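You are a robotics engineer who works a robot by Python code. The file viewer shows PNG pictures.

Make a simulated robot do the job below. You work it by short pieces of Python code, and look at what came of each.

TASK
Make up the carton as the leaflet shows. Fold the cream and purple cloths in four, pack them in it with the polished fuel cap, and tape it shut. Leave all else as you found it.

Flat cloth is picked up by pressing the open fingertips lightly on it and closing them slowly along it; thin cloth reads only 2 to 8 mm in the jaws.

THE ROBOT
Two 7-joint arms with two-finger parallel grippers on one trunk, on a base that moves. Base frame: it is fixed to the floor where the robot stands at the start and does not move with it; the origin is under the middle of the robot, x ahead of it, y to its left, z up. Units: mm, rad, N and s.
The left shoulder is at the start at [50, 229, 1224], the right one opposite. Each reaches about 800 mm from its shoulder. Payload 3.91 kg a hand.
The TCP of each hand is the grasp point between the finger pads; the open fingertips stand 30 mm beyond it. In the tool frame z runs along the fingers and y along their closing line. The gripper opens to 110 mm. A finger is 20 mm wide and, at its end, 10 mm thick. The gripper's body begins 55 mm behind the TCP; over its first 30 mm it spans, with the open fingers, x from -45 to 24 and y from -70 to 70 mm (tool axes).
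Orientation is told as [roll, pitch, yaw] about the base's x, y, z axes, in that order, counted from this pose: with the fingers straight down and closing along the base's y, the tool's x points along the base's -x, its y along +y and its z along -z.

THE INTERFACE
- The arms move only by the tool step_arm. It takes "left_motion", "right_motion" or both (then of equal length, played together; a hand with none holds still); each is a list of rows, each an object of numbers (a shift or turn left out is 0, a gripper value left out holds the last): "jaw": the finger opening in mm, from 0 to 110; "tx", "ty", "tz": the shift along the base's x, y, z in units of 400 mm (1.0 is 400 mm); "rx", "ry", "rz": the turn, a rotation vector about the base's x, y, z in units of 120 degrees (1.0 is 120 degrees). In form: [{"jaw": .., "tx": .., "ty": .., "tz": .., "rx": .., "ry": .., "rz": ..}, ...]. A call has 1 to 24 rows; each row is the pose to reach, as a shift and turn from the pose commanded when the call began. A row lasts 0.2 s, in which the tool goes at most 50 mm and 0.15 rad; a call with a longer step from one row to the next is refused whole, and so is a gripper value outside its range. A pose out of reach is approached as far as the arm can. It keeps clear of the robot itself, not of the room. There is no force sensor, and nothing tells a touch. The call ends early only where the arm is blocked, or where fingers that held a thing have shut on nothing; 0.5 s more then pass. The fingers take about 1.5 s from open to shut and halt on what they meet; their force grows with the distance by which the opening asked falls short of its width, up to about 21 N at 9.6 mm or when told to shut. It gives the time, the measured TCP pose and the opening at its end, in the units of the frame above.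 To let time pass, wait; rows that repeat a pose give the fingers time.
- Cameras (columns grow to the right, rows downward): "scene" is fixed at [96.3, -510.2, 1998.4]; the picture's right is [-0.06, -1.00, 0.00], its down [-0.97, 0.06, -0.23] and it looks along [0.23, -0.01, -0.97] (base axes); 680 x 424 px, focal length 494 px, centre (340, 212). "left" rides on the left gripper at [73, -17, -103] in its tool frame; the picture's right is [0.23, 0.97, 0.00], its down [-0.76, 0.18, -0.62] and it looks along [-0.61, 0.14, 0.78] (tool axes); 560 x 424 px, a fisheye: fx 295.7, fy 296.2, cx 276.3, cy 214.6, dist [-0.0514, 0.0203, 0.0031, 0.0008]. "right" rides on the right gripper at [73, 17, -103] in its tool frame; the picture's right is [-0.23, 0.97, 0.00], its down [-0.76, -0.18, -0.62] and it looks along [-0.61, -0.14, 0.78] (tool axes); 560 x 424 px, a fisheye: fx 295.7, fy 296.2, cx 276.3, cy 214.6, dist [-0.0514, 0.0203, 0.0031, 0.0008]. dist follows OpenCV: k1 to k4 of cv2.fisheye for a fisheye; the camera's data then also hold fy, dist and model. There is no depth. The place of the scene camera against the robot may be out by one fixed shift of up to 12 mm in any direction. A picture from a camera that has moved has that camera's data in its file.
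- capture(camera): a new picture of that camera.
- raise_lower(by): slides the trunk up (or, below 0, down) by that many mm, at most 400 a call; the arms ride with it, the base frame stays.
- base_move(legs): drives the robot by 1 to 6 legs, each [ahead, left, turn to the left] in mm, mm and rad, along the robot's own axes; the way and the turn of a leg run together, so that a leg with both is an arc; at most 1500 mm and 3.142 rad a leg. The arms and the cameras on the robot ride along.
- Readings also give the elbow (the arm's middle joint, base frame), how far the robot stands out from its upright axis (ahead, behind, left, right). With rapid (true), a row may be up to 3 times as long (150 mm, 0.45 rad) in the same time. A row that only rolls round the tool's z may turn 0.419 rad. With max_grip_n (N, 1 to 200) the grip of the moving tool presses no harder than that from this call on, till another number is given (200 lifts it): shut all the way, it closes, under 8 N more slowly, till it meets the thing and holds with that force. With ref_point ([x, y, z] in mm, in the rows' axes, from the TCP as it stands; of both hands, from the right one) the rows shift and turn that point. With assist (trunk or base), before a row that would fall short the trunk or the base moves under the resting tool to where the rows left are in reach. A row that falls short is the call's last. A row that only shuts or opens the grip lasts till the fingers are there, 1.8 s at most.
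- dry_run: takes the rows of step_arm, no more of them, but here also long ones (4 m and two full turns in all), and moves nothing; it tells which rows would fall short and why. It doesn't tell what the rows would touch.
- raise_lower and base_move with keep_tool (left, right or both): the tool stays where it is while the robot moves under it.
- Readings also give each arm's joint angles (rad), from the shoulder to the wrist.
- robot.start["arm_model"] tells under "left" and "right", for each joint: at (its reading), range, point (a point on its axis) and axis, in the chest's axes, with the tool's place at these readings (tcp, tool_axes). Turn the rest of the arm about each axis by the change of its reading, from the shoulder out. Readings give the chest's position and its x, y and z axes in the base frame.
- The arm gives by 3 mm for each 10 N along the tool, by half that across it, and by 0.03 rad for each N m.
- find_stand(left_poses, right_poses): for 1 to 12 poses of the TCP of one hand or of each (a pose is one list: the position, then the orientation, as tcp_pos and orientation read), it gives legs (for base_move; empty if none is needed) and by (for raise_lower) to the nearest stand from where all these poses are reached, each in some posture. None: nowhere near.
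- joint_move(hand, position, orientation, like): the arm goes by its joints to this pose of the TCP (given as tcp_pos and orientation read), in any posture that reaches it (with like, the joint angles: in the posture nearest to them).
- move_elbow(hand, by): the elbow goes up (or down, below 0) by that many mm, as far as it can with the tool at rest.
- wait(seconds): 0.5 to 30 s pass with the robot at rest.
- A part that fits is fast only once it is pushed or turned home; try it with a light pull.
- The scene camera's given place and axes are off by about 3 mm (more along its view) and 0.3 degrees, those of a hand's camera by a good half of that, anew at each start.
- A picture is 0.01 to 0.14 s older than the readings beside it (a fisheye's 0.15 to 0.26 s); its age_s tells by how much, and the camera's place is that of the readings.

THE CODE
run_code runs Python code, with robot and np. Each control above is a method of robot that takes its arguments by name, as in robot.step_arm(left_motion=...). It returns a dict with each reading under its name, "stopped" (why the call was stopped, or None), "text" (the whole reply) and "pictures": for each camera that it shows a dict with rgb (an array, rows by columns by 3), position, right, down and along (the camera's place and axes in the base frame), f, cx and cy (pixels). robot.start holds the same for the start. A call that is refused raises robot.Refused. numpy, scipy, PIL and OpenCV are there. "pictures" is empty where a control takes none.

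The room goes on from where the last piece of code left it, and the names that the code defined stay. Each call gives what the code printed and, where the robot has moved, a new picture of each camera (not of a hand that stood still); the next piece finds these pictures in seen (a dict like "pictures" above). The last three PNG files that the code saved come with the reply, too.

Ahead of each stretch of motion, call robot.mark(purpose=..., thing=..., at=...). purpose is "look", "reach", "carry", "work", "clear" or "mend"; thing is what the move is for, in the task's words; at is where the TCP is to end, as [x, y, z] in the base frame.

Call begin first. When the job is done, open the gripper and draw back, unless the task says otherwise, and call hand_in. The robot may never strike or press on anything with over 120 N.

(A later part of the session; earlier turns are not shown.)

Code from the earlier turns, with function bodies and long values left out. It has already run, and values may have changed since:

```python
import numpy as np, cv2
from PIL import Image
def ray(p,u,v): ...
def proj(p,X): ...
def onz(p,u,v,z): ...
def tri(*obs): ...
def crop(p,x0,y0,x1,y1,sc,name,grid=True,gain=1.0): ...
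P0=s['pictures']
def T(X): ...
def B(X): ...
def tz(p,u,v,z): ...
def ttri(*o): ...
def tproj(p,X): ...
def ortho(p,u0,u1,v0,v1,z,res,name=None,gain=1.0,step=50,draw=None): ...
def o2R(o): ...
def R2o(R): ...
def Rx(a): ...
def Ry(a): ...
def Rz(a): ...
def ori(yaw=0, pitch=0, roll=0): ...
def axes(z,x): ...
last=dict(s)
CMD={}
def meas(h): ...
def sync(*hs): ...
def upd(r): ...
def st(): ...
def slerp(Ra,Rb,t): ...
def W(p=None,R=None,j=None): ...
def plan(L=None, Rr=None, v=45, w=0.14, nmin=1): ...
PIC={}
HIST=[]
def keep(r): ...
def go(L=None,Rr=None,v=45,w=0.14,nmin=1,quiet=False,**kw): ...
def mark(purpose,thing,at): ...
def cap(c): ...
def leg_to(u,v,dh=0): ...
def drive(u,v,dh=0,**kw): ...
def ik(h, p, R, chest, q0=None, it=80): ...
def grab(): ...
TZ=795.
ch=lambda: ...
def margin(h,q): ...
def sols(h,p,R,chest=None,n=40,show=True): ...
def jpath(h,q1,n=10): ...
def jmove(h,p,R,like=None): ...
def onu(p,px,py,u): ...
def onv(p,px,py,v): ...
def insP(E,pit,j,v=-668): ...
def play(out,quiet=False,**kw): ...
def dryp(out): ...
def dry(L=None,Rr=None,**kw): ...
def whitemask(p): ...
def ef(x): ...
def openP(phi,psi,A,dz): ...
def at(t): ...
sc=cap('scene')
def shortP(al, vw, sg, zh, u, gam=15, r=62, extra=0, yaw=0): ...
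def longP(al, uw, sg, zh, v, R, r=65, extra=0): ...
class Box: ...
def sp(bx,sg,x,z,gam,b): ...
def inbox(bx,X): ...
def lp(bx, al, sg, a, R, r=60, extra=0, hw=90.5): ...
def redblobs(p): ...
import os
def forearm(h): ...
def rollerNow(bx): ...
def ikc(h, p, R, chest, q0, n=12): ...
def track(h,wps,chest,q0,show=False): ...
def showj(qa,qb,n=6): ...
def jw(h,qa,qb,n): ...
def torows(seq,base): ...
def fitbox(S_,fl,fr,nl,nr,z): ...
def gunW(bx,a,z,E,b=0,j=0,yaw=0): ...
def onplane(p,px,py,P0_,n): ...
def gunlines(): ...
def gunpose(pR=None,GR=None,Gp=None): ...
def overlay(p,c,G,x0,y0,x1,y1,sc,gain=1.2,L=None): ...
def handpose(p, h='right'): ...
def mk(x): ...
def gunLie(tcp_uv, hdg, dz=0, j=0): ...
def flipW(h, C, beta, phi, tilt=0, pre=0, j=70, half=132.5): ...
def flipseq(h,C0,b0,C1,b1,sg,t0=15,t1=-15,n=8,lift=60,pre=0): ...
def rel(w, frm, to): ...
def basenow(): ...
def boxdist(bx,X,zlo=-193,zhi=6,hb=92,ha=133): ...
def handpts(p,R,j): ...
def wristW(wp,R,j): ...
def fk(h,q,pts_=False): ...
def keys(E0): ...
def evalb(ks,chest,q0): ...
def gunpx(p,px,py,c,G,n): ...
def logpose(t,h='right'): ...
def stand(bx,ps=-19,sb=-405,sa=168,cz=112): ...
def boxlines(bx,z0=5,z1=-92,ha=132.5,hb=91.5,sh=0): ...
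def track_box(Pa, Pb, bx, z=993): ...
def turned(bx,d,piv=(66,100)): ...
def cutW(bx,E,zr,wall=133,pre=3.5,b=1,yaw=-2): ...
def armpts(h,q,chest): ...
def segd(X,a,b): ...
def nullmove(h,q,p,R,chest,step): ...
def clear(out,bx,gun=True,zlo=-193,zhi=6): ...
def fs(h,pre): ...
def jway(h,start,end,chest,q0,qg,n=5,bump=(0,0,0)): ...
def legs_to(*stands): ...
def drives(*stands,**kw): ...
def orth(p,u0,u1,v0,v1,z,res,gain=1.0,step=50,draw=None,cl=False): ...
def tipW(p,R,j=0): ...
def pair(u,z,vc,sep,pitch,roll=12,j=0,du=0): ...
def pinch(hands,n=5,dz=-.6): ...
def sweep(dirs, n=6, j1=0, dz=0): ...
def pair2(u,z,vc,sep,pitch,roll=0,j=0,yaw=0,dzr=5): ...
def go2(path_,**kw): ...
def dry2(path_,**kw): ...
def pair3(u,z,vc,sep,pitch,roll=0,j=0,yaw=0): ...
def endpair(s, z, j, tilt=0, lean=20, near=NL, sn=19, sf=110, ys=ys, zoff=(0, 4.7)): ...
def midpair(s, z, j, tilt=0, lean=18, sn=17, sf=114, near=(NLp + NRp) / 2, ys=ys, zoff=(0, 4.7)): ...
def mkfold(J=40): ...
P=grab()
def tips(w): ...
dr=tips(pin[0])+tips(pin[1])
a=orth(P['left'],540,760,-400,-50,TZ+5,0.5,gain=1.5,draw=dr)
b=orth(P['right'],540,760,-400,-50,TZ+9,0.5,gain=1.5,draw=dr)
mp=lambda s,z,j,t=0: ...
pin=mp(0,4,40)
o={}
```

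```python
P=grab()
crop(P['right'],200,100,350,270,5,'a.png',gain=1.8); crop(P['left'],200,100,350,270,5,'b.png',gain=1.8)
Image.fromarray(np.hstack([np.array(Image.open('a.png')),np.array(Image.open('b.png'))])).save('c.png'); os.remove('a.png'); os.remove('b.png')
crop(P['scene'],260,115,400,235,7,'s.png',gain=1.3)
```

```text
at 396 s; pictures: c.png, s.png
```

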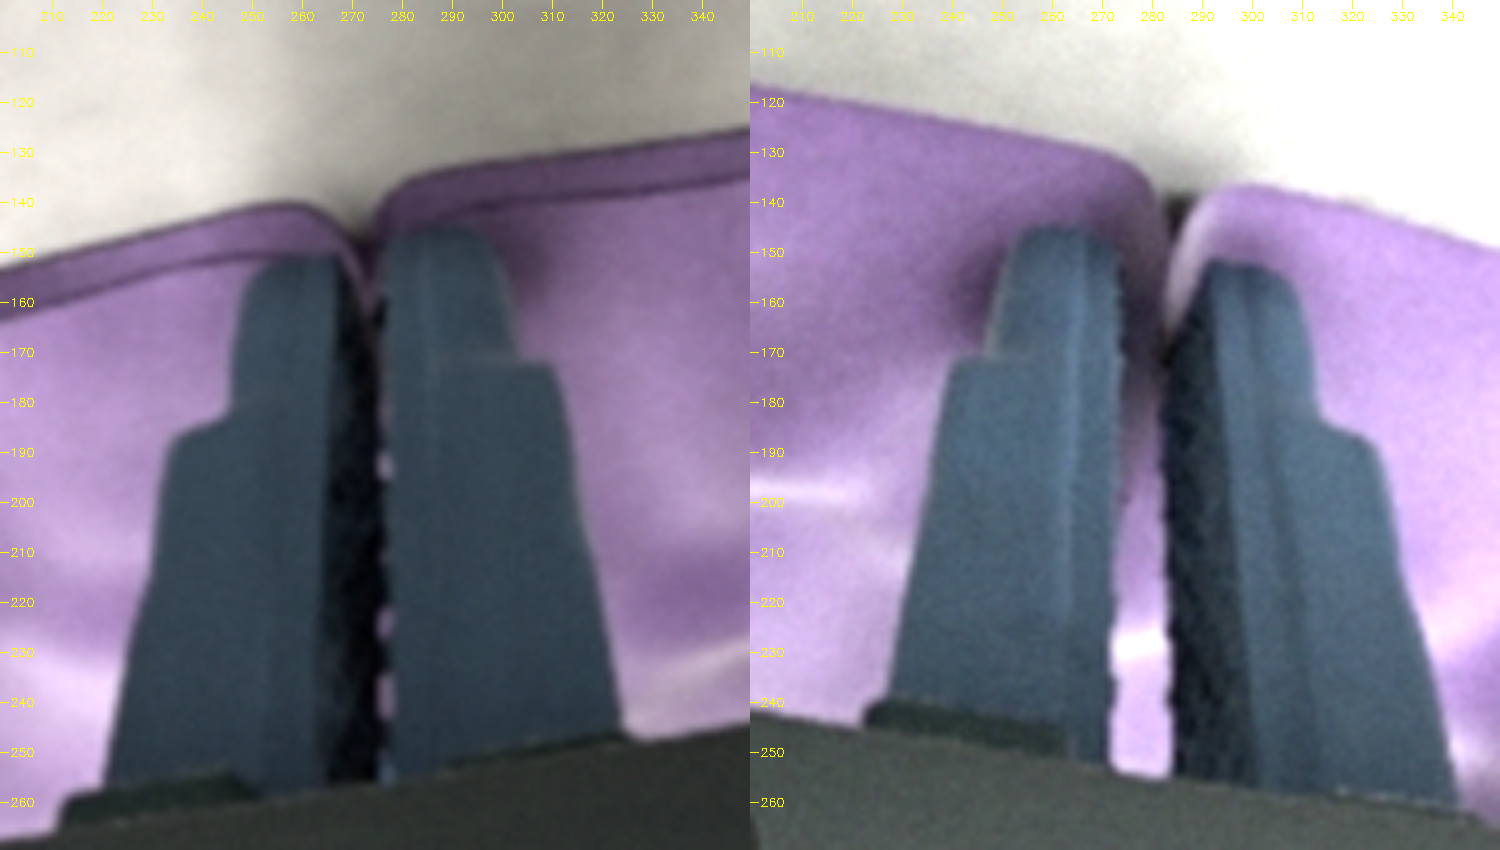

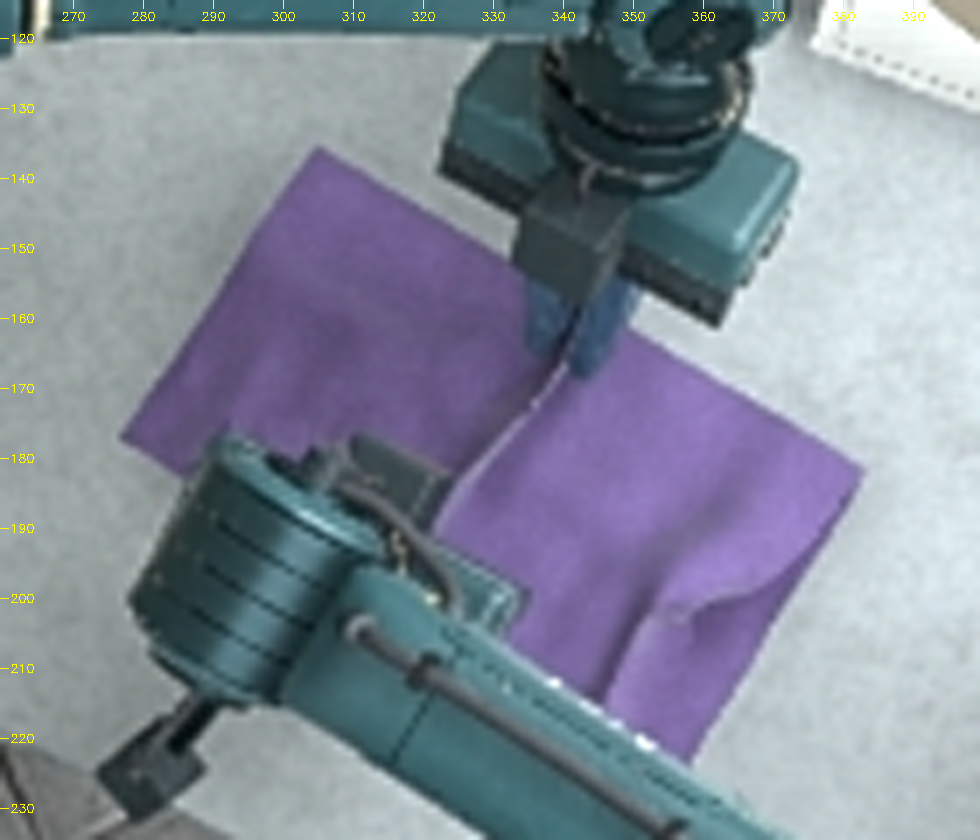

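```python
mark('work','purple cloth',mp(95,140,0)[0][0])
go2([mp(0,15,0),mp(8,38,0),mp(22,66,0)],v=25)
```

```text
left p [ 699.9 -255.6  892.9] err [ 0.5 -0.   0.3] rerr [ 0.1 -0.1  0.1] z [-0.31  0.03 -0.95] x [ 0.95 -0.09 -0.31] w 4.2 q [ 1.32  0.12 -1.54  0.94  1.63 -1.6  -2.15] elb [ 605.   -8. 1121.]
right p [ 579.6 -244.   897.7] err [0.2 0.1 0.4] rerr [-0.1  0.1  0.1] z [ 0.31 -0.03 -0.95] x [-0.95  0.09 -0.31] w 3.4 q [ 1.21  0.3  -1.62  1.93  0.88 -1.53  1.49] elb [ 449. -530. 1092.]
base [ 205. -153.] -0.256 chest [ 204. -154. 1199.] out [630.0, 300.0, 310.0, 350.0] t 397.1 stopped None
at 397 s; pictures: scene, right, left
```

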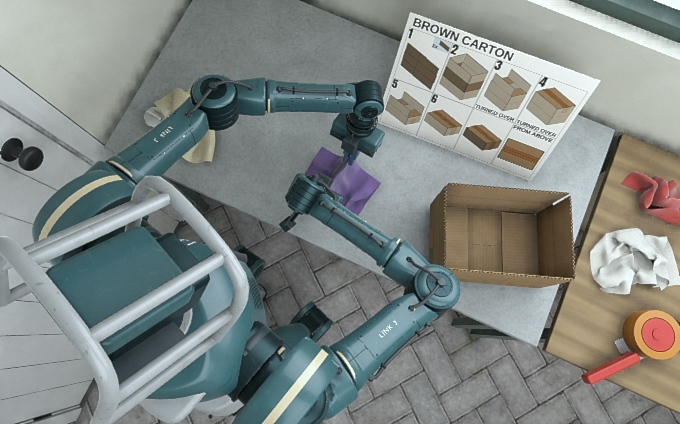

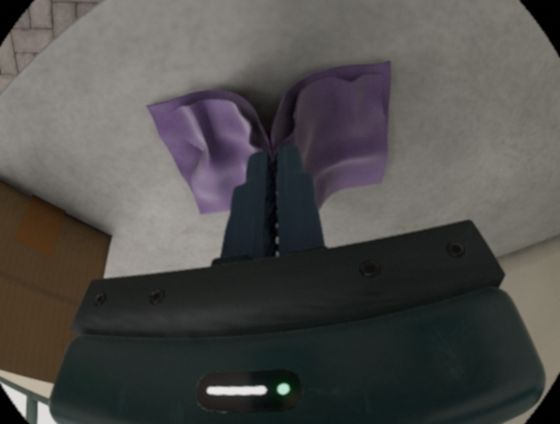

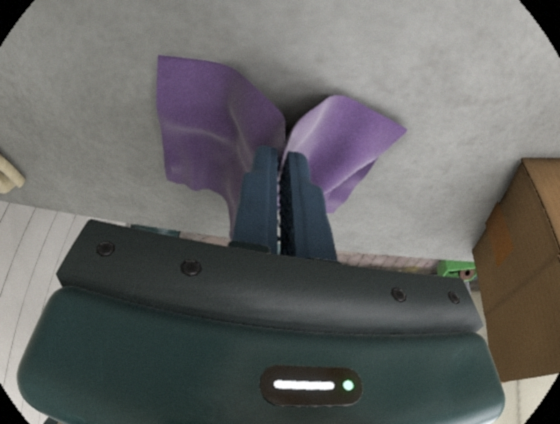

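```python
go2([mp(55,105,0),mp(85,132,0),mp(95,140,0)],v=30)
```

```text
left p [ 692.5 -328.2  966.8] err [0.1 0.  0.2] rerr [-0.  -0.1  0.2] z [-0.31  0.03 -0.95] x [ 0.95 -0.09 -0.31] w 4.2 q [ 1.44 -0.13 -1.48  0.67  1.66 -1.72 -2.16] elb [ 587.  -82. 1160.]
right p [ 572.3 -317.1  971.8] err [-0.  -0.4  0.5] rerr [-0.1  0.   0.1] z [ 0.31 -0.03 -0.95] x [-0.95  0.09 -0.31] w 3.4 q [ 1.34  0.54 -1.5   2.12  1.07 -1.58  1.39] elb [ 417. -595. 1137.]
base [ 205. -153.] -0.256 chest [ 204. -154. 1198.] out [640.0, 300.0, 300.0, 430.0] t 399.3 stopped None
at 399 s; pictures: scene, right, left
```

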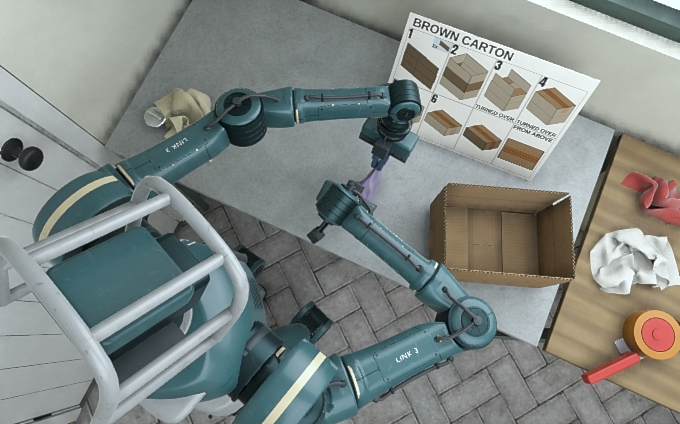

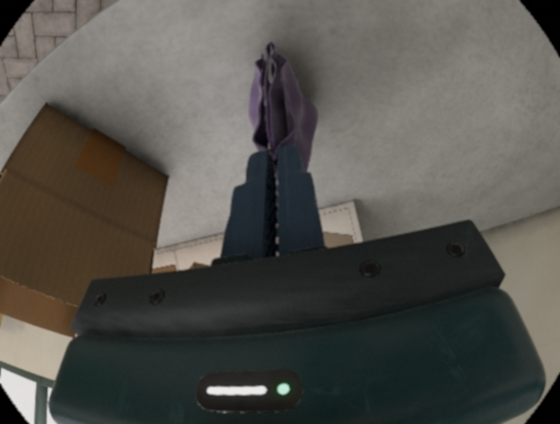

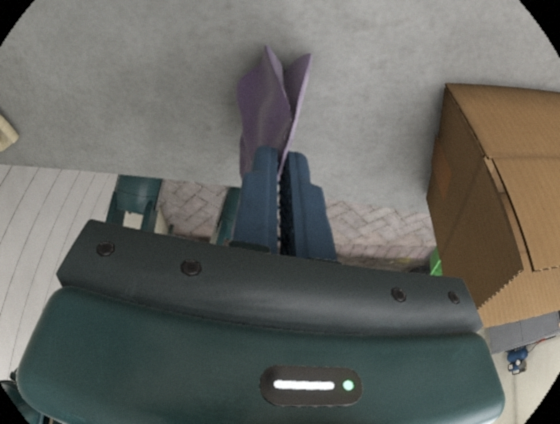

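```python
mark('work','purple cloth',mp(-42,10,0,-18)[0][0])
go2([mp(88,128,0,-1),mp(74,116,0,-3),mp(50,98,0,-7),mp(15,62,0,-12),mp(-16,32,0,-16),mp(-34,17,0,-18),mp(-42,10,0,-18)],v=28)
```

```text
left p [ 706.3 -182.5  835.3] err [-0.1  0.6  0.1] rerr [-0.2 -0.  -0. ] z [-0.34 -0.27 -0.9 ] x [ 0.94 -0.19 -0.29] w 4.5 q [ 1.12  0.45 -1.42  1.16  1.67 -1.35 -2.41] elb [ 592.  100. 1075.]
right p [ 586.2 -171.2  840.5] err [-0.2  0.3  0.6] rerr [-0.  -0.3  0. ] z [ 0.28 -0.32 -0.9 ] x [-0.95 -0.   -0.3 ] w 3.4 q [ 1.17 -0.14 -1.79  1.48  0.85 -1.69  1.51] elb [ 478. -399. 1074.]
base [ 205. -153.] -0.256 chest [ 203. -154. 1198.] out [620.0, 300.0, 410.0, 300.0] t 402.2 stopped None
at 402 s; pictures: scene, right, left
```

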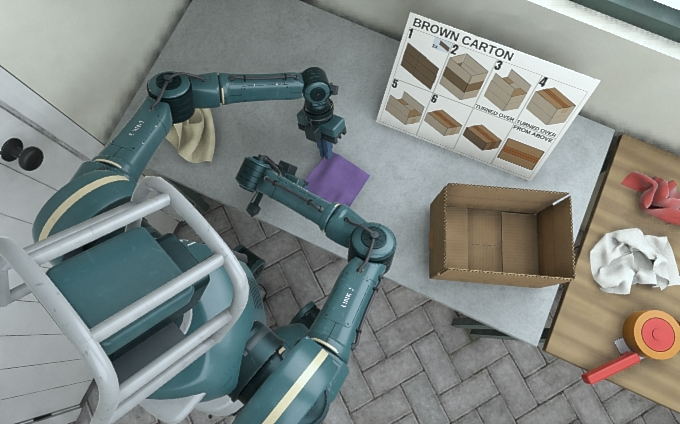

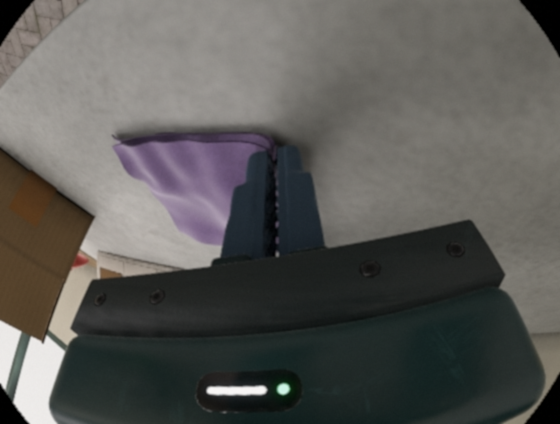

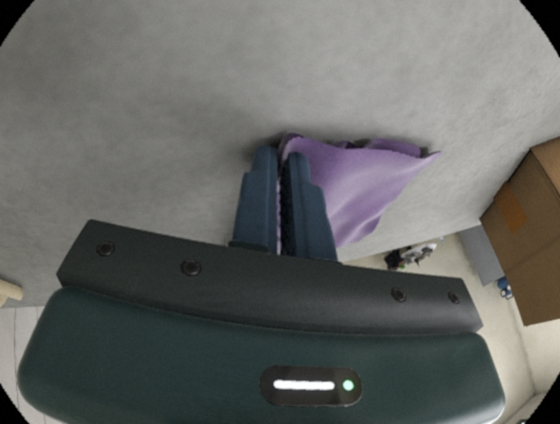

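```python
mark('clear','purple cloth',mp(-75,70,30,-8)[0][0])
go2([mp(-46,12,12,-18),mp(-51,13.5,22,-18),mp(-56,15,30,-18),mp(-68,19,30,-17),mp(-76,38,30,-13),mp(-75,75,30,-8)],v=40)
```

```text
left p [ 709.3 -155.   901. ] err [ 0.2  0.2 -0.3] rerr [-0.3  0.   0. ] z [-0.32 -0.11 -0.94] x [ 0.94 -0.14 -0.31] w 30.5 q [ 1.27  0.5  -1.46  1.29  1.66 -1.54 -2.24] elb [ 604.  114. 1117.]
right p [ 588.6 -144.2  906.3] err [-0.5 -0.7  0.3] rerr [-0.1  0.1  0.2] z [ 0.29 -0.16 -0.94] x [-0.95  0.04 -0.3 ] w 30.0 q [ 1.23 -0.11 -1.64  1.61  0.92 -1.7   1.53] elb [ 486. -410. 1096.]
base [ 205. -153.] -0.256 chest [ 204. -154. 1199.] out [610.0, 300.0, 430.0, 300.0] t 404.6 stopped None
at 405 s; pictures: scene, right, left
```

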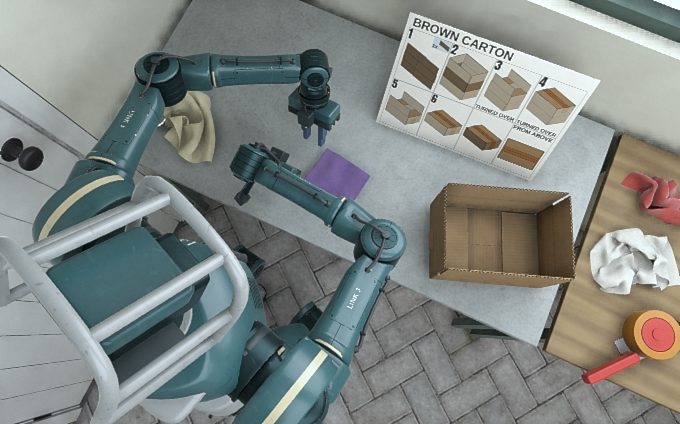

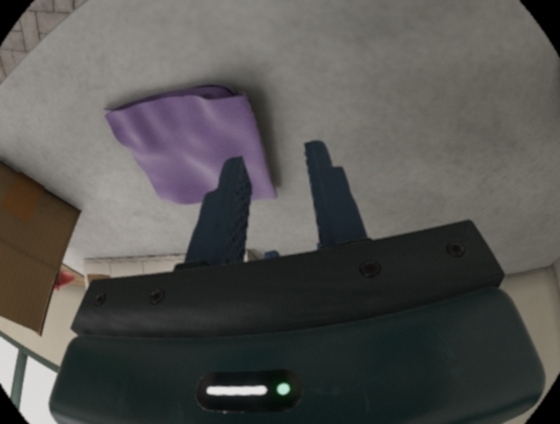

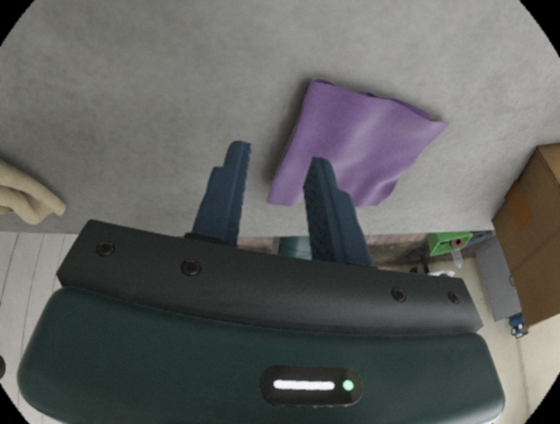

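```python
P=grab()
a=orth(P['left'],540,760,-360,-140,TZ+10,0.5,gain=1.4); b=orth(P['right'],540,760,-360,-140,TZ+14,0.5,gain=1.4)
Image.fromarray(np.hstack([a,b])).save('o.png')
print(len(HIST))
ims=[]
for Pq in (P0 if isinstance(P0,dict) and 'scene' in P0 else {'scene':P0}, HIST[-5], P):
    ims.append(orth(Pq['scene'],500,760,40,330,TZ+10,0.55,gain=1.1))
Image.fromarray(np.hstack(ims)).save('cream.png')
# which stored hand pictures see the cream cloth best
sc=[]
for i,Hh in enumerate(HIST):
    for k in('left','right'):
        if k in Hh:
            p=Hh[k]; o=T(p['position']); X=np.array([626,173,TZ+10.]); d=X-o; al=T(p['along'])
            cs=d@al/np.linalg.norm(d)
            if cs>0.6: sc.append((round(np.linalg.norm(d)),i,k,round(cs,2),tproj(p,X).round().tolist()))
print(sorted(sc)[:15])
```

```text
156
Traceback (most recent call last):
  File "code216", line 7, in <module>
    ims.append(orth(Pq['scene'],500,760,40,330,TZ+10,0.55,gain=1.1))
                    ~~^^^^^^^^^
KeyError: 'scene'
at 405 s; pictures: o.png
```

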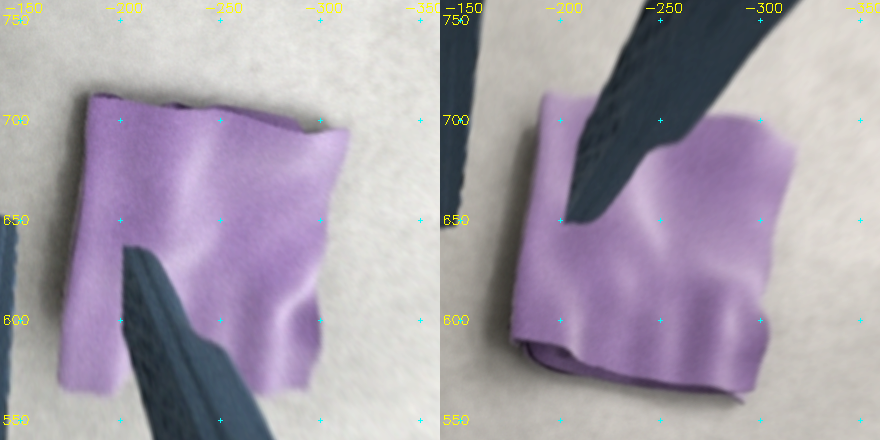

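```python
sc=[]
for i,Hh in enumerate(HIST):
    for k in('left','right'):
        if k in Hh:
            p=Hh[k]; o=T(p['position']); X=np.array([626,173,TZ+10.]); d=X-o; al=T(p['along'])
            cs=d@al/np.linalg.norm(d)
            if cs>0.5: sc.append((round(np.linalg.norm(d)),i,k,round(cs,2),tproj(p,X).round().tolist()))
print(sorted(sc)[:15])
scn=[Hh['scene'] for Hh in HIST if 'scene' in Hh]
# median of all scene pictures in which the cloth is free
ref=scn[0]['rgb'].astype(float); sel=[]
for s_ in scn:
    r=s_['rgb'].astype(float); d=np.abs(r[85:168,140:222]-ref[85:168,140:222]).mean()
    if d<6: sel.append(r)
print(len(sel),len(scn))
avg=dict(scn[0]); avg['rgb']=np.mean(sel,0).astype(np.uint8); SAVG=avg
Image.fromarray(np.hstack([orth(avg,500,760,40,330,TZ+10,0.4,gain=1.0),orth(avg,500,760,40,330,TZ+10,0.4,gain=1.0,cl=True)])).save('cream.png')
```

```text
[(356, 144, 'left', np.float64(0.55), [558.0, 238.0]), (356, 147, 'left', np.float64(0.55), [558.0, 238.0]), (389, 129, 'left', np.float64(0.69), [495.0, 301.0]), (390, 128, 'left', np.float64(0.69), [495.0, 301.0]), (399, 132, 'left', np.float64(0.65), [503.0, 313.0]), (399, 155, 'left', np.float64(0.51), [-20.0, 175.0]), (409, 138, 'left', np.float64(0.62), [520.0, 303.0]), (409, 143, 'left', np.float64(0.56), [550.0, 153.0]), (412, 130, 'left', np.float64(0.73), [489.0, 254.0]), (412, 131, 'left', np.float64(0.73), [489.0, 254.0]), (413, 133, 'left', np.float64(0.64), [511.0, 312.0]), (432, 135, 'left', np.float64(0.7), [500.0, 274.0]), (483, 44, 'left', np.float64(0.5), [561.0, 116.0]), (483, 46, 'left', np.float64(0.5), [561.0, 116.0]), (483, 47, 'left', np.float64(0.5), [561.0, 116.0])]
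45 92
at 405 s; pictures: cream.png
```

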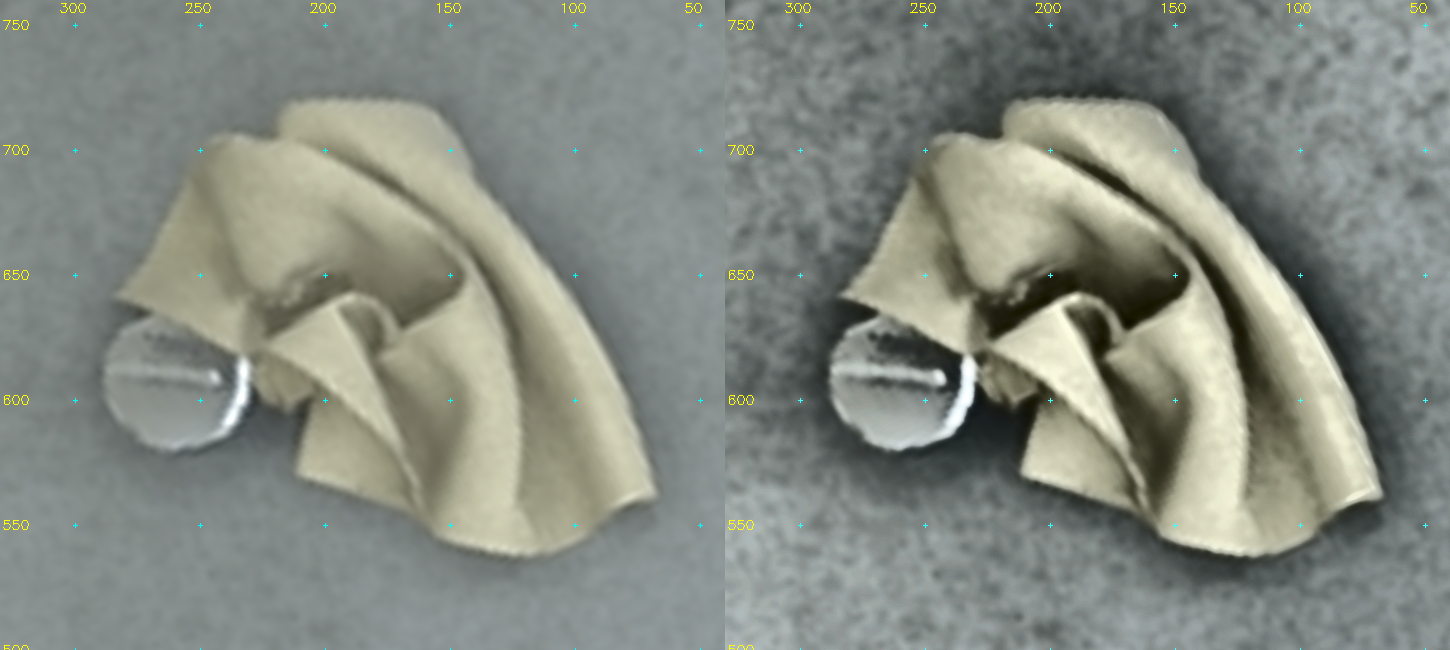

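```python
STC=(185,-130,0.15); now=basenow()
RLv=ori(-45,-10,8); RRv=ori(25,5,15)
wl=tipW((628,185,TZ+105),RLv,40); wr=tipW((560,40,TZ+90),RRv,40)
cN=np.array([STC[0],STC[1],1199,STC[2]])
print(ikc('left',wl[0],wl[1],cN,np.array([1.34,0.4,-1.54,1.3,1.35,-1.36,0.]))); print(ikc('right',wr[0],wr[1],cN,np.array(last['right_joint angles'])))
print('gap',np.linalg.norm(handpts(*wl)[:,None]-handpts(*wr)[None],axis=-1).min())
def fakecam(h,w):
    p=dict(PIC[h]); pc,Rc=meas(h); D=w[1]@Rc.T
    for k in('right','down','along'): p[k]=B(D@T(p[k]))
    p['position']=B(w[0]+D@(T(p['position'])-pc)); return p
X=np.array([[642,283,TZ+10],[572,210,TZ],[562,68,TZ],[720,190,TZ],[540,130,TZ]])
for h,w in(('left',wl),('right',wr)):
    p=fakecam(h,w); print(h,T(p['position']).round(),tproj(p,X).round().tolist())
```

```text
(array([ 1.542,  0.675, -1.797,  1.487,  1.568, -1.549, -0.109]), 0.015350160222982521, 0.0028166485985075375, array([ 424.607,  318.417, 1187.254]))
(array([ 1.256,  0.103, -1.566,  1.659,  1.131, -1.325,  1.297]), 0.17855817791990128, 0.03218312583542645, array([ 562.34 , -316.658, 1102.861]))
gap 39.52134073233781
left [ 589.  204. 1047.] [[381.0, 93.0], [264.0, 62.0], [130.0, 144.0], [328.0, 211.0], [166.0, 85.0]]
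right [ 476.   -7. 1003.] [[431.0, 193.0], [411.0, 134.0], [283.0, 104.0], [347.0, 232.0], [358.0, 91.0]]
at 405 s; pictures: none, as the robot has not moved
```

```python
print('knob',tz(P['scene'],31,158,1000).round(),tz(P['scene'],12,150,1000).round())
STC=(190,-165,0.18); cN=np.array([STC[0],STC[1],1199,STC[2]])
RLv=ori(-45,-10,16); RRv=ori(25,5,18)
wl=tipW((630,205,TZ+100),RLv,40); wr=tipW((545,35,TZ+90),RRv,40)
qLn=ikc('left',wl[0],wl[1],cN,np.array([1.34,0.4,-1.54,1.3,1.35,-1.36,0.])); qRn=ikc('right',wr[0],wr[1],cN,np.array(last['right_joint angles'])); print(qLn,qRn,sep='\n')
print('gap',np.linalg.norm(handpts(*wl)[:,None]-handpts(*wr)[None],axis=-1).min())
for h,w in(('left',wl),('right',wr)):
    p=fakecam(h,w); print(h,T(p['position']).round(),tproj(p,X).round().tolist())
chest=np.r_[ch(),now[2]]
pl=jway('left',(CMD['left'][0],CMD['left'][1],30),rel(wl,STC,now),chest,np.array(last['left_joint angles']),qLn[0],n=4)
pr=jway('right',(CMD['right'][0],CMD['right'][1],30),rel(wr,STC,now),chest,np.array(last['right_joint angles']),qRn[0],n=4)
for a,b in zip(pl,pr): print(a[0].round(),a[1][:,2].round(2),a[1][:,0].round(2),'|',b[0].round(),b[1][:,2].round(2), np.linalg.norm(handpts(*a)[:,None]-handpts(*b)[None],axis=-1).min().round())
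out=plan(pl,pr); print(len(out['left'])); dryp(out)
```

```text
knob [ 368.  343. 1000.] [ 366.  389. 1000.]
(array([ 1.562,  0.664, -1.866,  1.437,  1.475, -1.574, -0.152]), 0.07288744502719186, 0.0127657679905485, array([ 418.492,  288.131, 1190.837]))
(array([ 1.223,  0.069, -1.557,  1.67 ,  1.071, -1.306,  1.371]), 0.14147209286081008, 0.025142378491593897, array([ 567.908, -330.508, 1093.324]))
gap 64.96154618652551
left [ 591.  203. 1043.] [[346.0, 107.0], [227.0, 81.0], [96.0, 170.0], [297.0, 230.0], [130.0, 108.0]]
right [ 461.  -19. 1000.] [[420.0, 195.0], [401.0, 141.0], [279.0, 120.0], [341.0, 236.0], [350.0, 104.0]]
left [ 1.27  0.5  -1.46  1.29  1.66 -1.54 -2.24] [ 1.57  0.66 -1.88  1.43  1.48 -1.57 -0.16] 0.0 [ 602.  160. 1192.]
right [ 1.23 -0.11 -1.64  1.61  0.91 -1.69  1.53] [ 1.24  0.06 -1.57  1.66  1.09 -1.29  1.38] 0.0 [ 479. -463. 1098.]
[ 724. -122.  903.] [-0.24  0.01 -0.97] [ 0.9   0.38 -0.22] | [ 592. -140.  904.] [ 0.27 -0.06 -0.96] 33.0
[738. -87. 908.] [-0.17  0.12 -0.98] [ 0.62  0.79 -0.01] | [ 596. -136.  904.] [ 0.24  0.04 -0.97] 36.0
[751. -51. 915.] [-0.1   0.22 -0.97] [0.16 0.97 0.2 ] | [ 600. -132.  908.] [ 0.22  0.14 -0.96] 38.0
[761. -13. 923.] [-0.04  0.32 -0.95] [-0.36  0.88  0.31] | [ 605. -129.  913.] [ 0.21  0.24 -0.95] 65.0
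16
every row is in reach
at 405 s; pictures: scene
```

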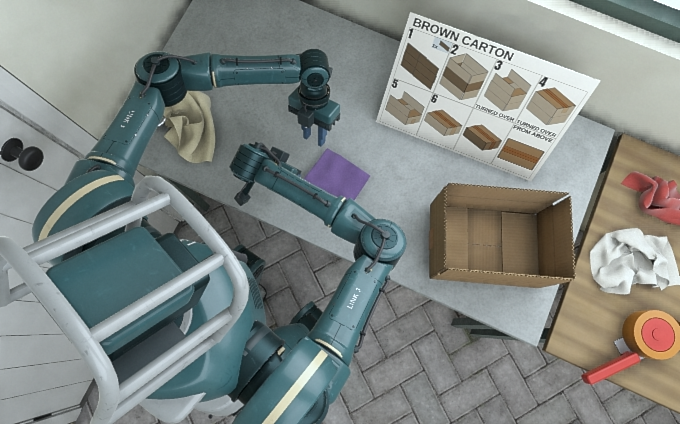

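```python
mark('reach','cream cloth',wl[0])
ok=go(pl,pr)
if ok: drive(*STC)
```

```text
left p [761.8 -13.2 923.4] err [ 0.4 -0.2  0. ] rerr [ 0.1 -0.3 -0.3] z [-0.04  0.32 -0.95] x [-0.36  0.88  0.31] w 39.5 q [ 1.4   0.69 -1.61  1.44  1.32 -1.7  -0.18] elb [ 597.  167. 1155.]
right p [ 605.1 -129.2  912.8] err [ 0.2 -0.3 -0.6] rerr [-0.3 -0.1  0.1] z [ 0.21  0.24 -0.95] x [-0.98  0.04 -0.21] w 38.9 q [ 1.16  0.06 -1.49  1.66  1.02 -1.37  1.33] elb [ 470. -460. 1074.]
base [ 205. -153.] -0.256 chest [ 204. -154. 1198.] out [580.0, 300.0, 470.0, 300.0] t 408.4 stopped None
left p [634.5 196.9 923.1] err [0. 0. 0.] rerr [0. 0. 0.] z [-0.17  0.27 -0.95] x [-0.7   0.64  0.31] w 39.5 q [ 1.4   0.69 -1.61  1.44  1.32 -1.7  -0.18] elb [ 409.  290. 1155.]
right p [541.3  25.1 913.3] err [0. 0. 0.] rerr [0. 0. 0.] z [ 0.09  0.31 -0.95] x [-0.9  -0.38 -0.21] w 38.9 q [ 1.15  0.06 -1.48  1.66  1.02 -1.37  1.33] elb [ 558. -332. 1074.]
base [ 185. -167.] 0.179 chest [ 189. -167. 1198.] out [580.0, 300.0, 470.0, 300.0] t 410.5 stopped None
at 411 s; pictures: scene, right, left
```

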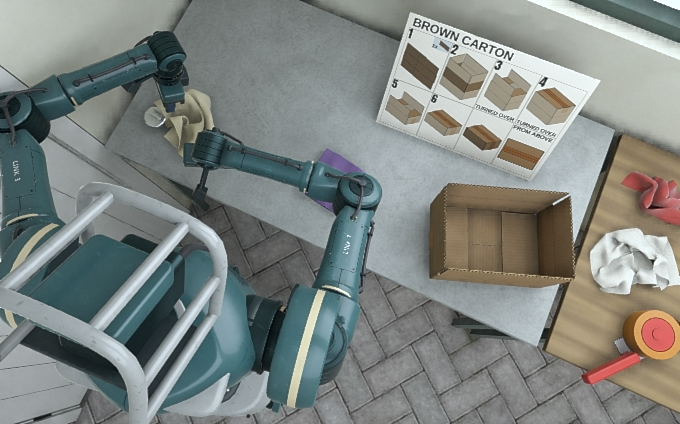

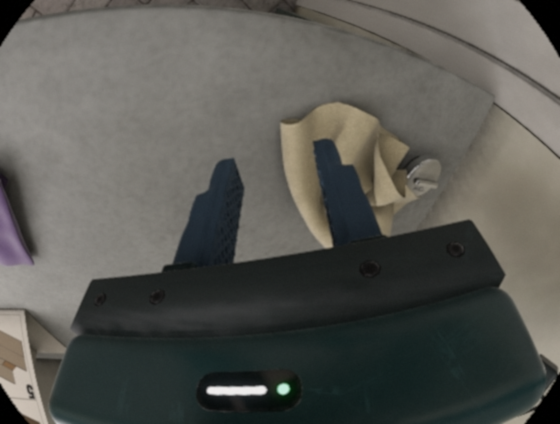

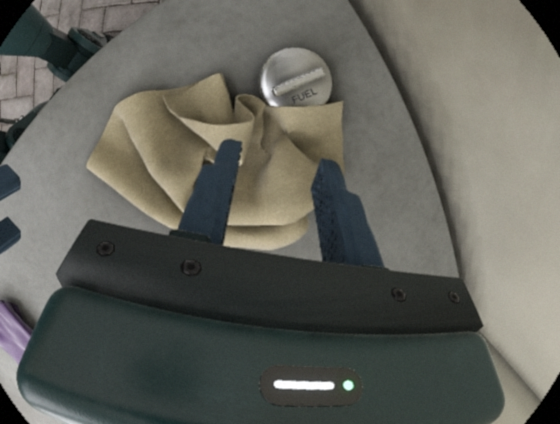

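```python
P=grab(); PC0=P
crop(P['left'],70,35,370,265,5,'a.png',gain=1.4); crop(P['right'],265,85,455,260,6,'b.png',gain=1.5)
```

```text
at 411 s; pictures: a.png, b.png
```

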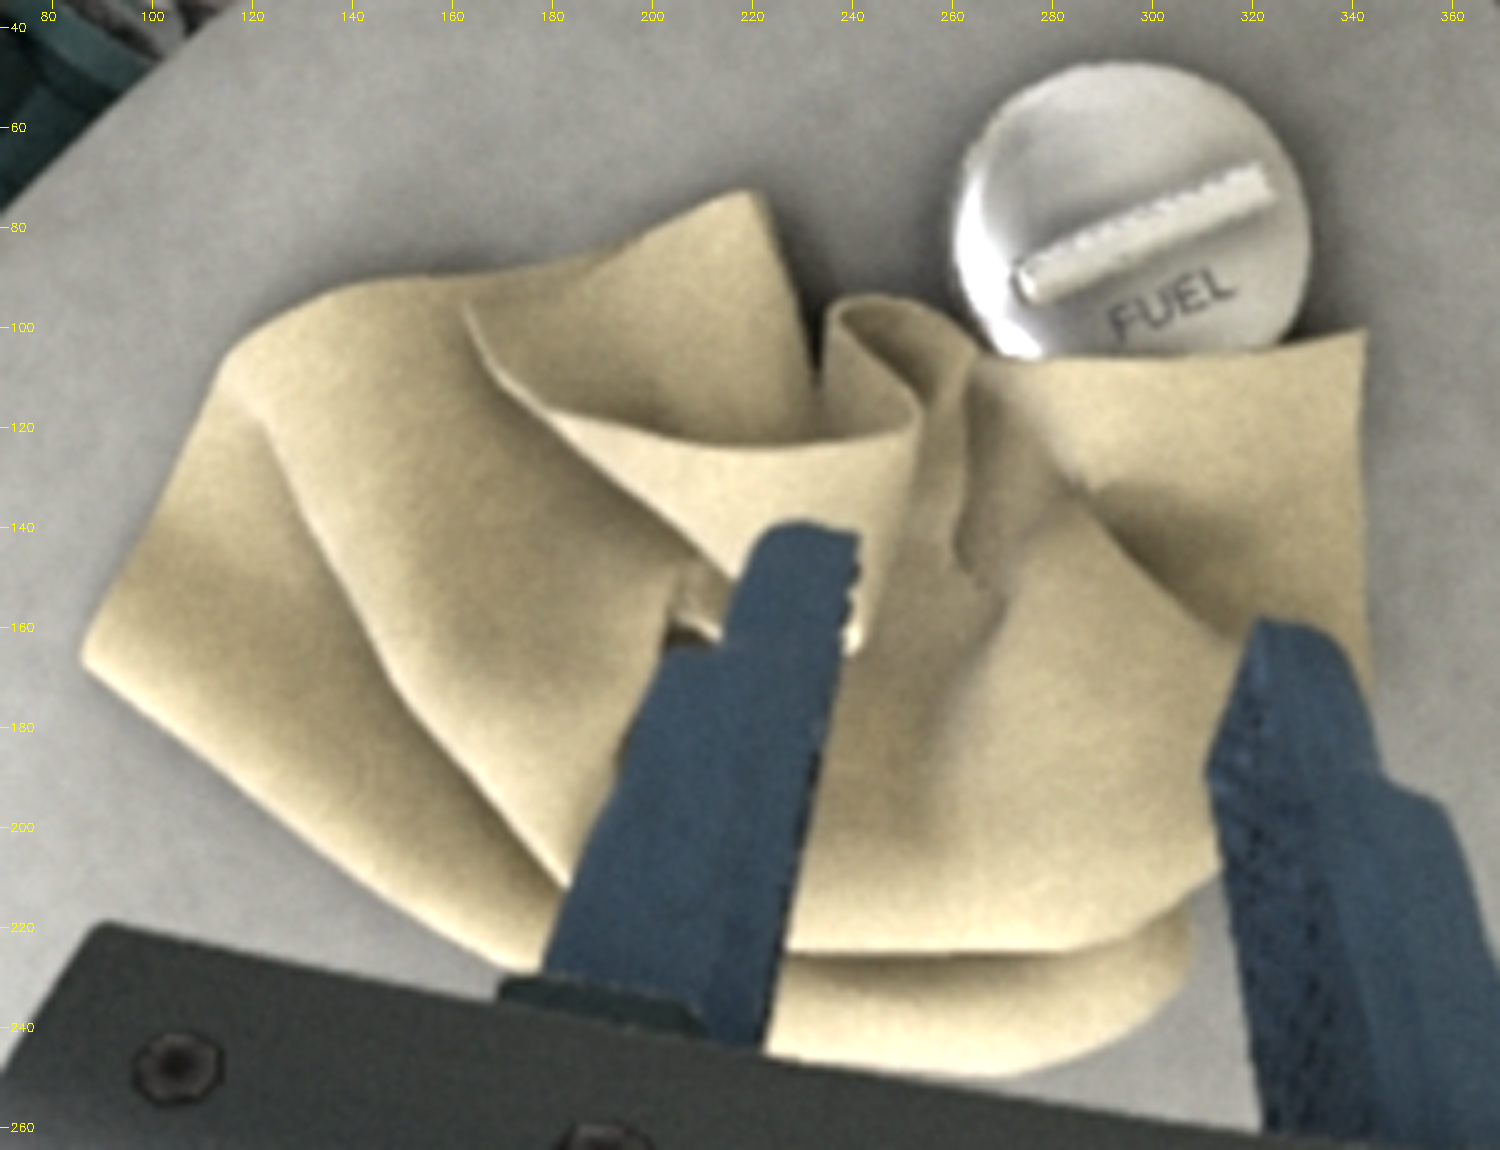

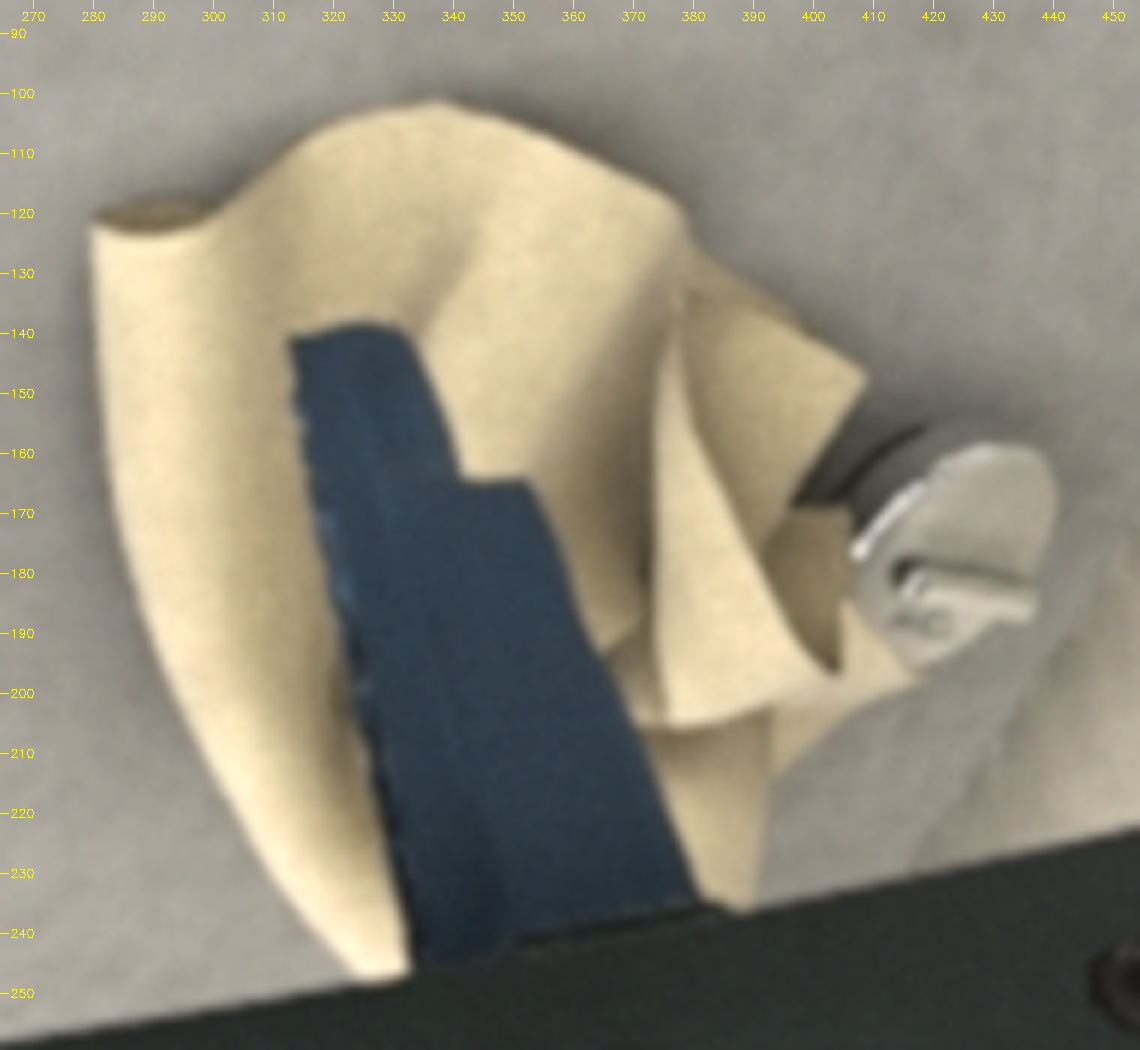

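```python
Lc,Rc_=PC0['left'],PC0['right']
def spx(u,v,z=TZ+10): return tuple(tproj(SAVG,np.array([u,v,z])))
print('Bc',ttri((Lc,220,72.5),(Rc_,409,147)),ttri((Lc,220,72.5),(SAVG,*spx(571,211))))
print('A',ttri((Lc,342.5,100.5),(Rc_,417,198)),ttri((Lc,342.5,100.5),(SAVG,*spx(642,284))),ttri((Rc_,417,198),(SAVG,*spx(642,284))))
print('C',ttri((Lc,253,119),(Rc_,404,197)),ttri((Lc,253,119),(SAVG,*spx(622,226))))
print('D',ttri((Lc,86,166),(Rc_,279.5,122)))
print('rib end',ttri((Lc,274,91),(Rc_,416,180)),ttri((Lc,274,91),(SAVG,*spx(609,243))))
print('peak',ttri((Lc,240,165),(Rc_,376,205)))
print('crease end',ttri((Lc,163,96),(Rc_,378,132)))
```

```text
Bc (array([565.561, 208.528, 812.307]), array([2.2, 2.2])) (array([566.554, 207.93 , 814.722]), array([3.1, 3.1]))
A (array([639.142, 279.483, 808.735]), array([6.2, 6.2])) (array([636.623, 280.503, 812.933]), array([3.5, 3.5])) (array([643.757, 280.812, 807.035]), array([3., 3.]))
C (array([609.995, 208.324, 838.489]), array([3.5, 3.5])) (array([610.332, 209.137, 838.983]), array([3.5, 3.5]))
D (array([556.113,  66.24 , 803.716]), array([2.9, 2.9]))
rib end (array([600.537, 233.87 , 822.849]), array([2.4, 2.4])) (array([601.287, 233.294, 825.839]), array([3.2, 3.2]))
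peak (array([631.987, 183.742, 828.588]), array([0.7, 0.7]))
crease end (array([554.516, 161.589, 809.488]), array([2.5, 2.5]))
at 411 s; pictures: none, as the robot has not moved
```

```python
crop(SAVG,0,0,260,330,4,'w.png',gain=1.1)
print([tz(SAVG,*q,0).round() for q in((182,221),(142,288))])
im=PC0['right']; crop(im,280,0,560,200,4,'w2.png',gain=1.4)
```

```text
[array([440., 371.,   0.]), array([131., 382.,   0.])]
at 411 s; pictures: w.png, w2.png
```

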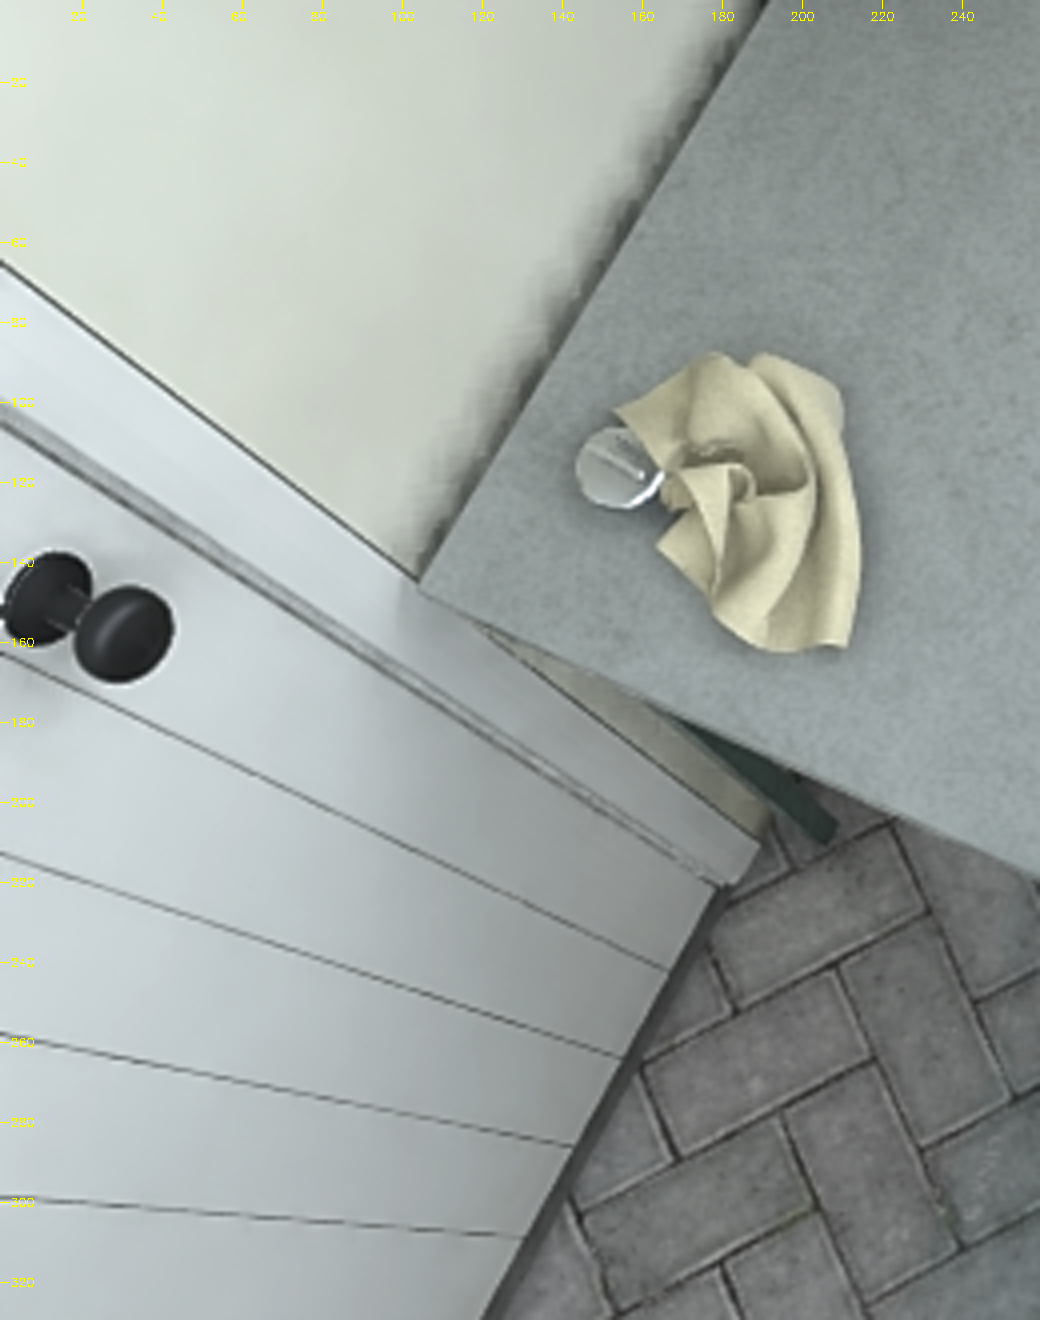

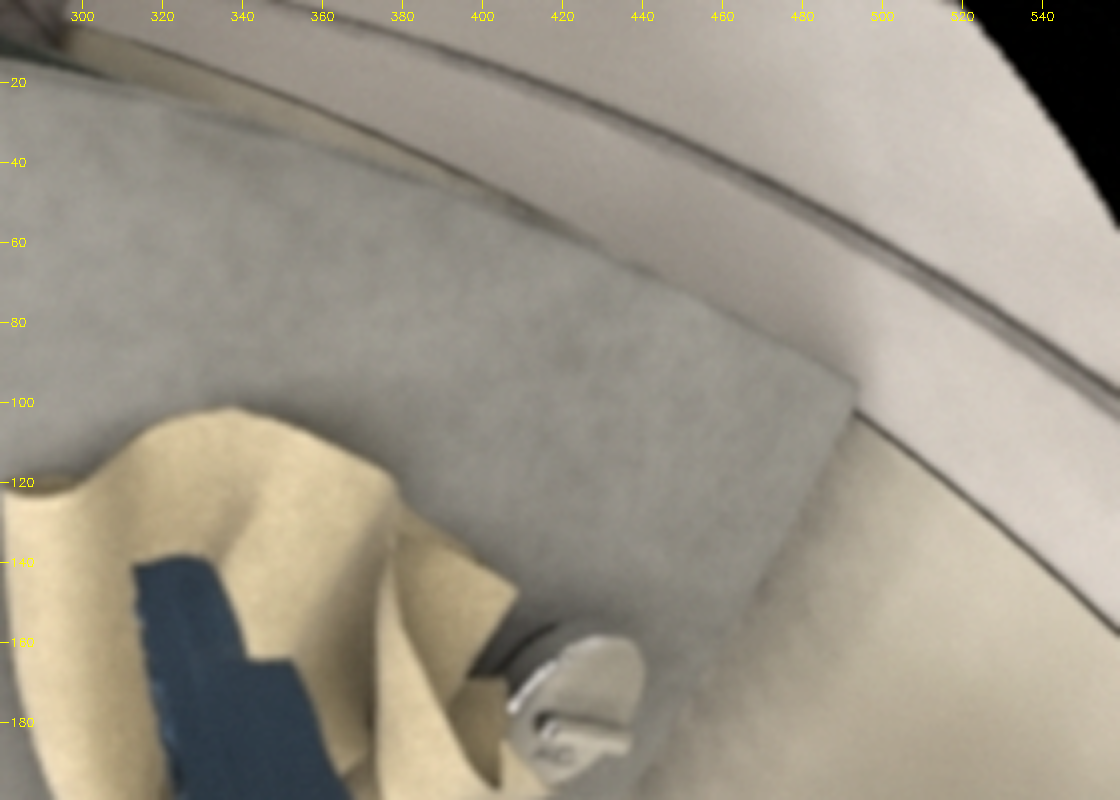

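```python
print(tz(Lc,342.5,100.5,809).round(1),tz(Lc,342,150,806).round(1),tz(Lc,344,175,808).round(1),tz(Lc,275,106,815).round(1))
def pinchW(c,yaw,z,j,pitch=0,roll=0,h='left'):
    R=ori(yaw,pitch,roll); e=10*abs(R[2,0])+(j/2+5)*0   # lowest edge across the finger
    return tipW((c[0],c[1],TZ+z+e+(4.7 if h=='right' else 0)),R,j)
Apt=tz(Lc,342.5,100.5,809); e1=tz(Lc,343,160,807)-Apt; e1[2]=0; e1/=np.linalg.norm(e1); n1=np.array([e1[1],-e1[0],0]); print(e1,n1,np.degrees(np.arctan2(-(-e1[0]),-e1[1])))
yawA=np.degrees(np.arctan2(e1[0],-e1[1]))
JA=38; cA=Apt+e1*(JA/2+11)+n1*12
def leanR(yaw,lean):  # lean about the closing line: + turns the fingers away from the camera side
    return Rz(yaw)@ori(0,lean)
RA=leanR(yawA,14); wA=tipW((cA[0],cA[1],TZ+4+2.4),RA,JA)
print(yawA,cA,RA.round(2))
Image.fromarray(np.hstack([orth(Lc,560,740,170,330,808,0.25,gain=1.4,draw=tips(wA),step=20),orth(SAVG,560,740,170,330,808,0.25,gain=1.1,draw=tips(wA),step=20)])).save('o.png')
print('hand vmax',handpts(*wA)[:,1].max())
STD=(195,-145,0.40); cN=np.array([STD[0],STD[1],1199,STD[2]])
print(ikc('left',wA[0],wA[1],cN,np.array([1.4,0.6,-1.6,1.3,1.3,-1.5,1.8])))
wB=tipW((562,185,TZ+10),leanR(70,15),36)
print(ikc('right',wB[0],wB[1],cN,np.array([1.2,0,-1.5,1.3,1.0,-1.3,2.2])))
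wB=tipW((562,185,TZ+10),ori(-20,10,10),36)
print(ikc('right',wB[0],wB[1],cN,np.array([1.2,0,-1.5,1.3,1.0,-1.3,1.])))
```

```text
[634.  282.9 809. ] [671.9 262.2 806. ] [691.8 252.8 808. ] [609.4 230.7 815. ]
[ 0.883 -0.47   0.   ] [-0.47  -0.883  0.   ] 61.955012772498755
61.955012772498755 [654.853 258.205 809.   ] [[-0.46 -0.88  0.11]
 [-0.86  0.47  0.21]
 [-0.24  0.   -0.97]]
hand vmax 311.503869820649
(array([ 1.207,  0.454, -1.564,  1.195,  1.064, -1.291,  1.523]), 0.6404820892997514, 0.036338431763425126, array([ 353.419,  298.557, 1096.786]))
(array([ 1.12 , -0.166, -1.566,  1.073,  1.019, -1.198,  0.478]), 0.3126452793430478, 0.04693111756429832, array([ 553.329, -164.987, 1067.24 ]))
(array([ 1.092, -0.233, -1.539,  1.024,  0.898, -1.303,  2.081]), 0.2914604543932234, 0.045709681399149424, array([ 537.888, -149.731, 1062.812]))
at 411 s; pictures: o.png
```

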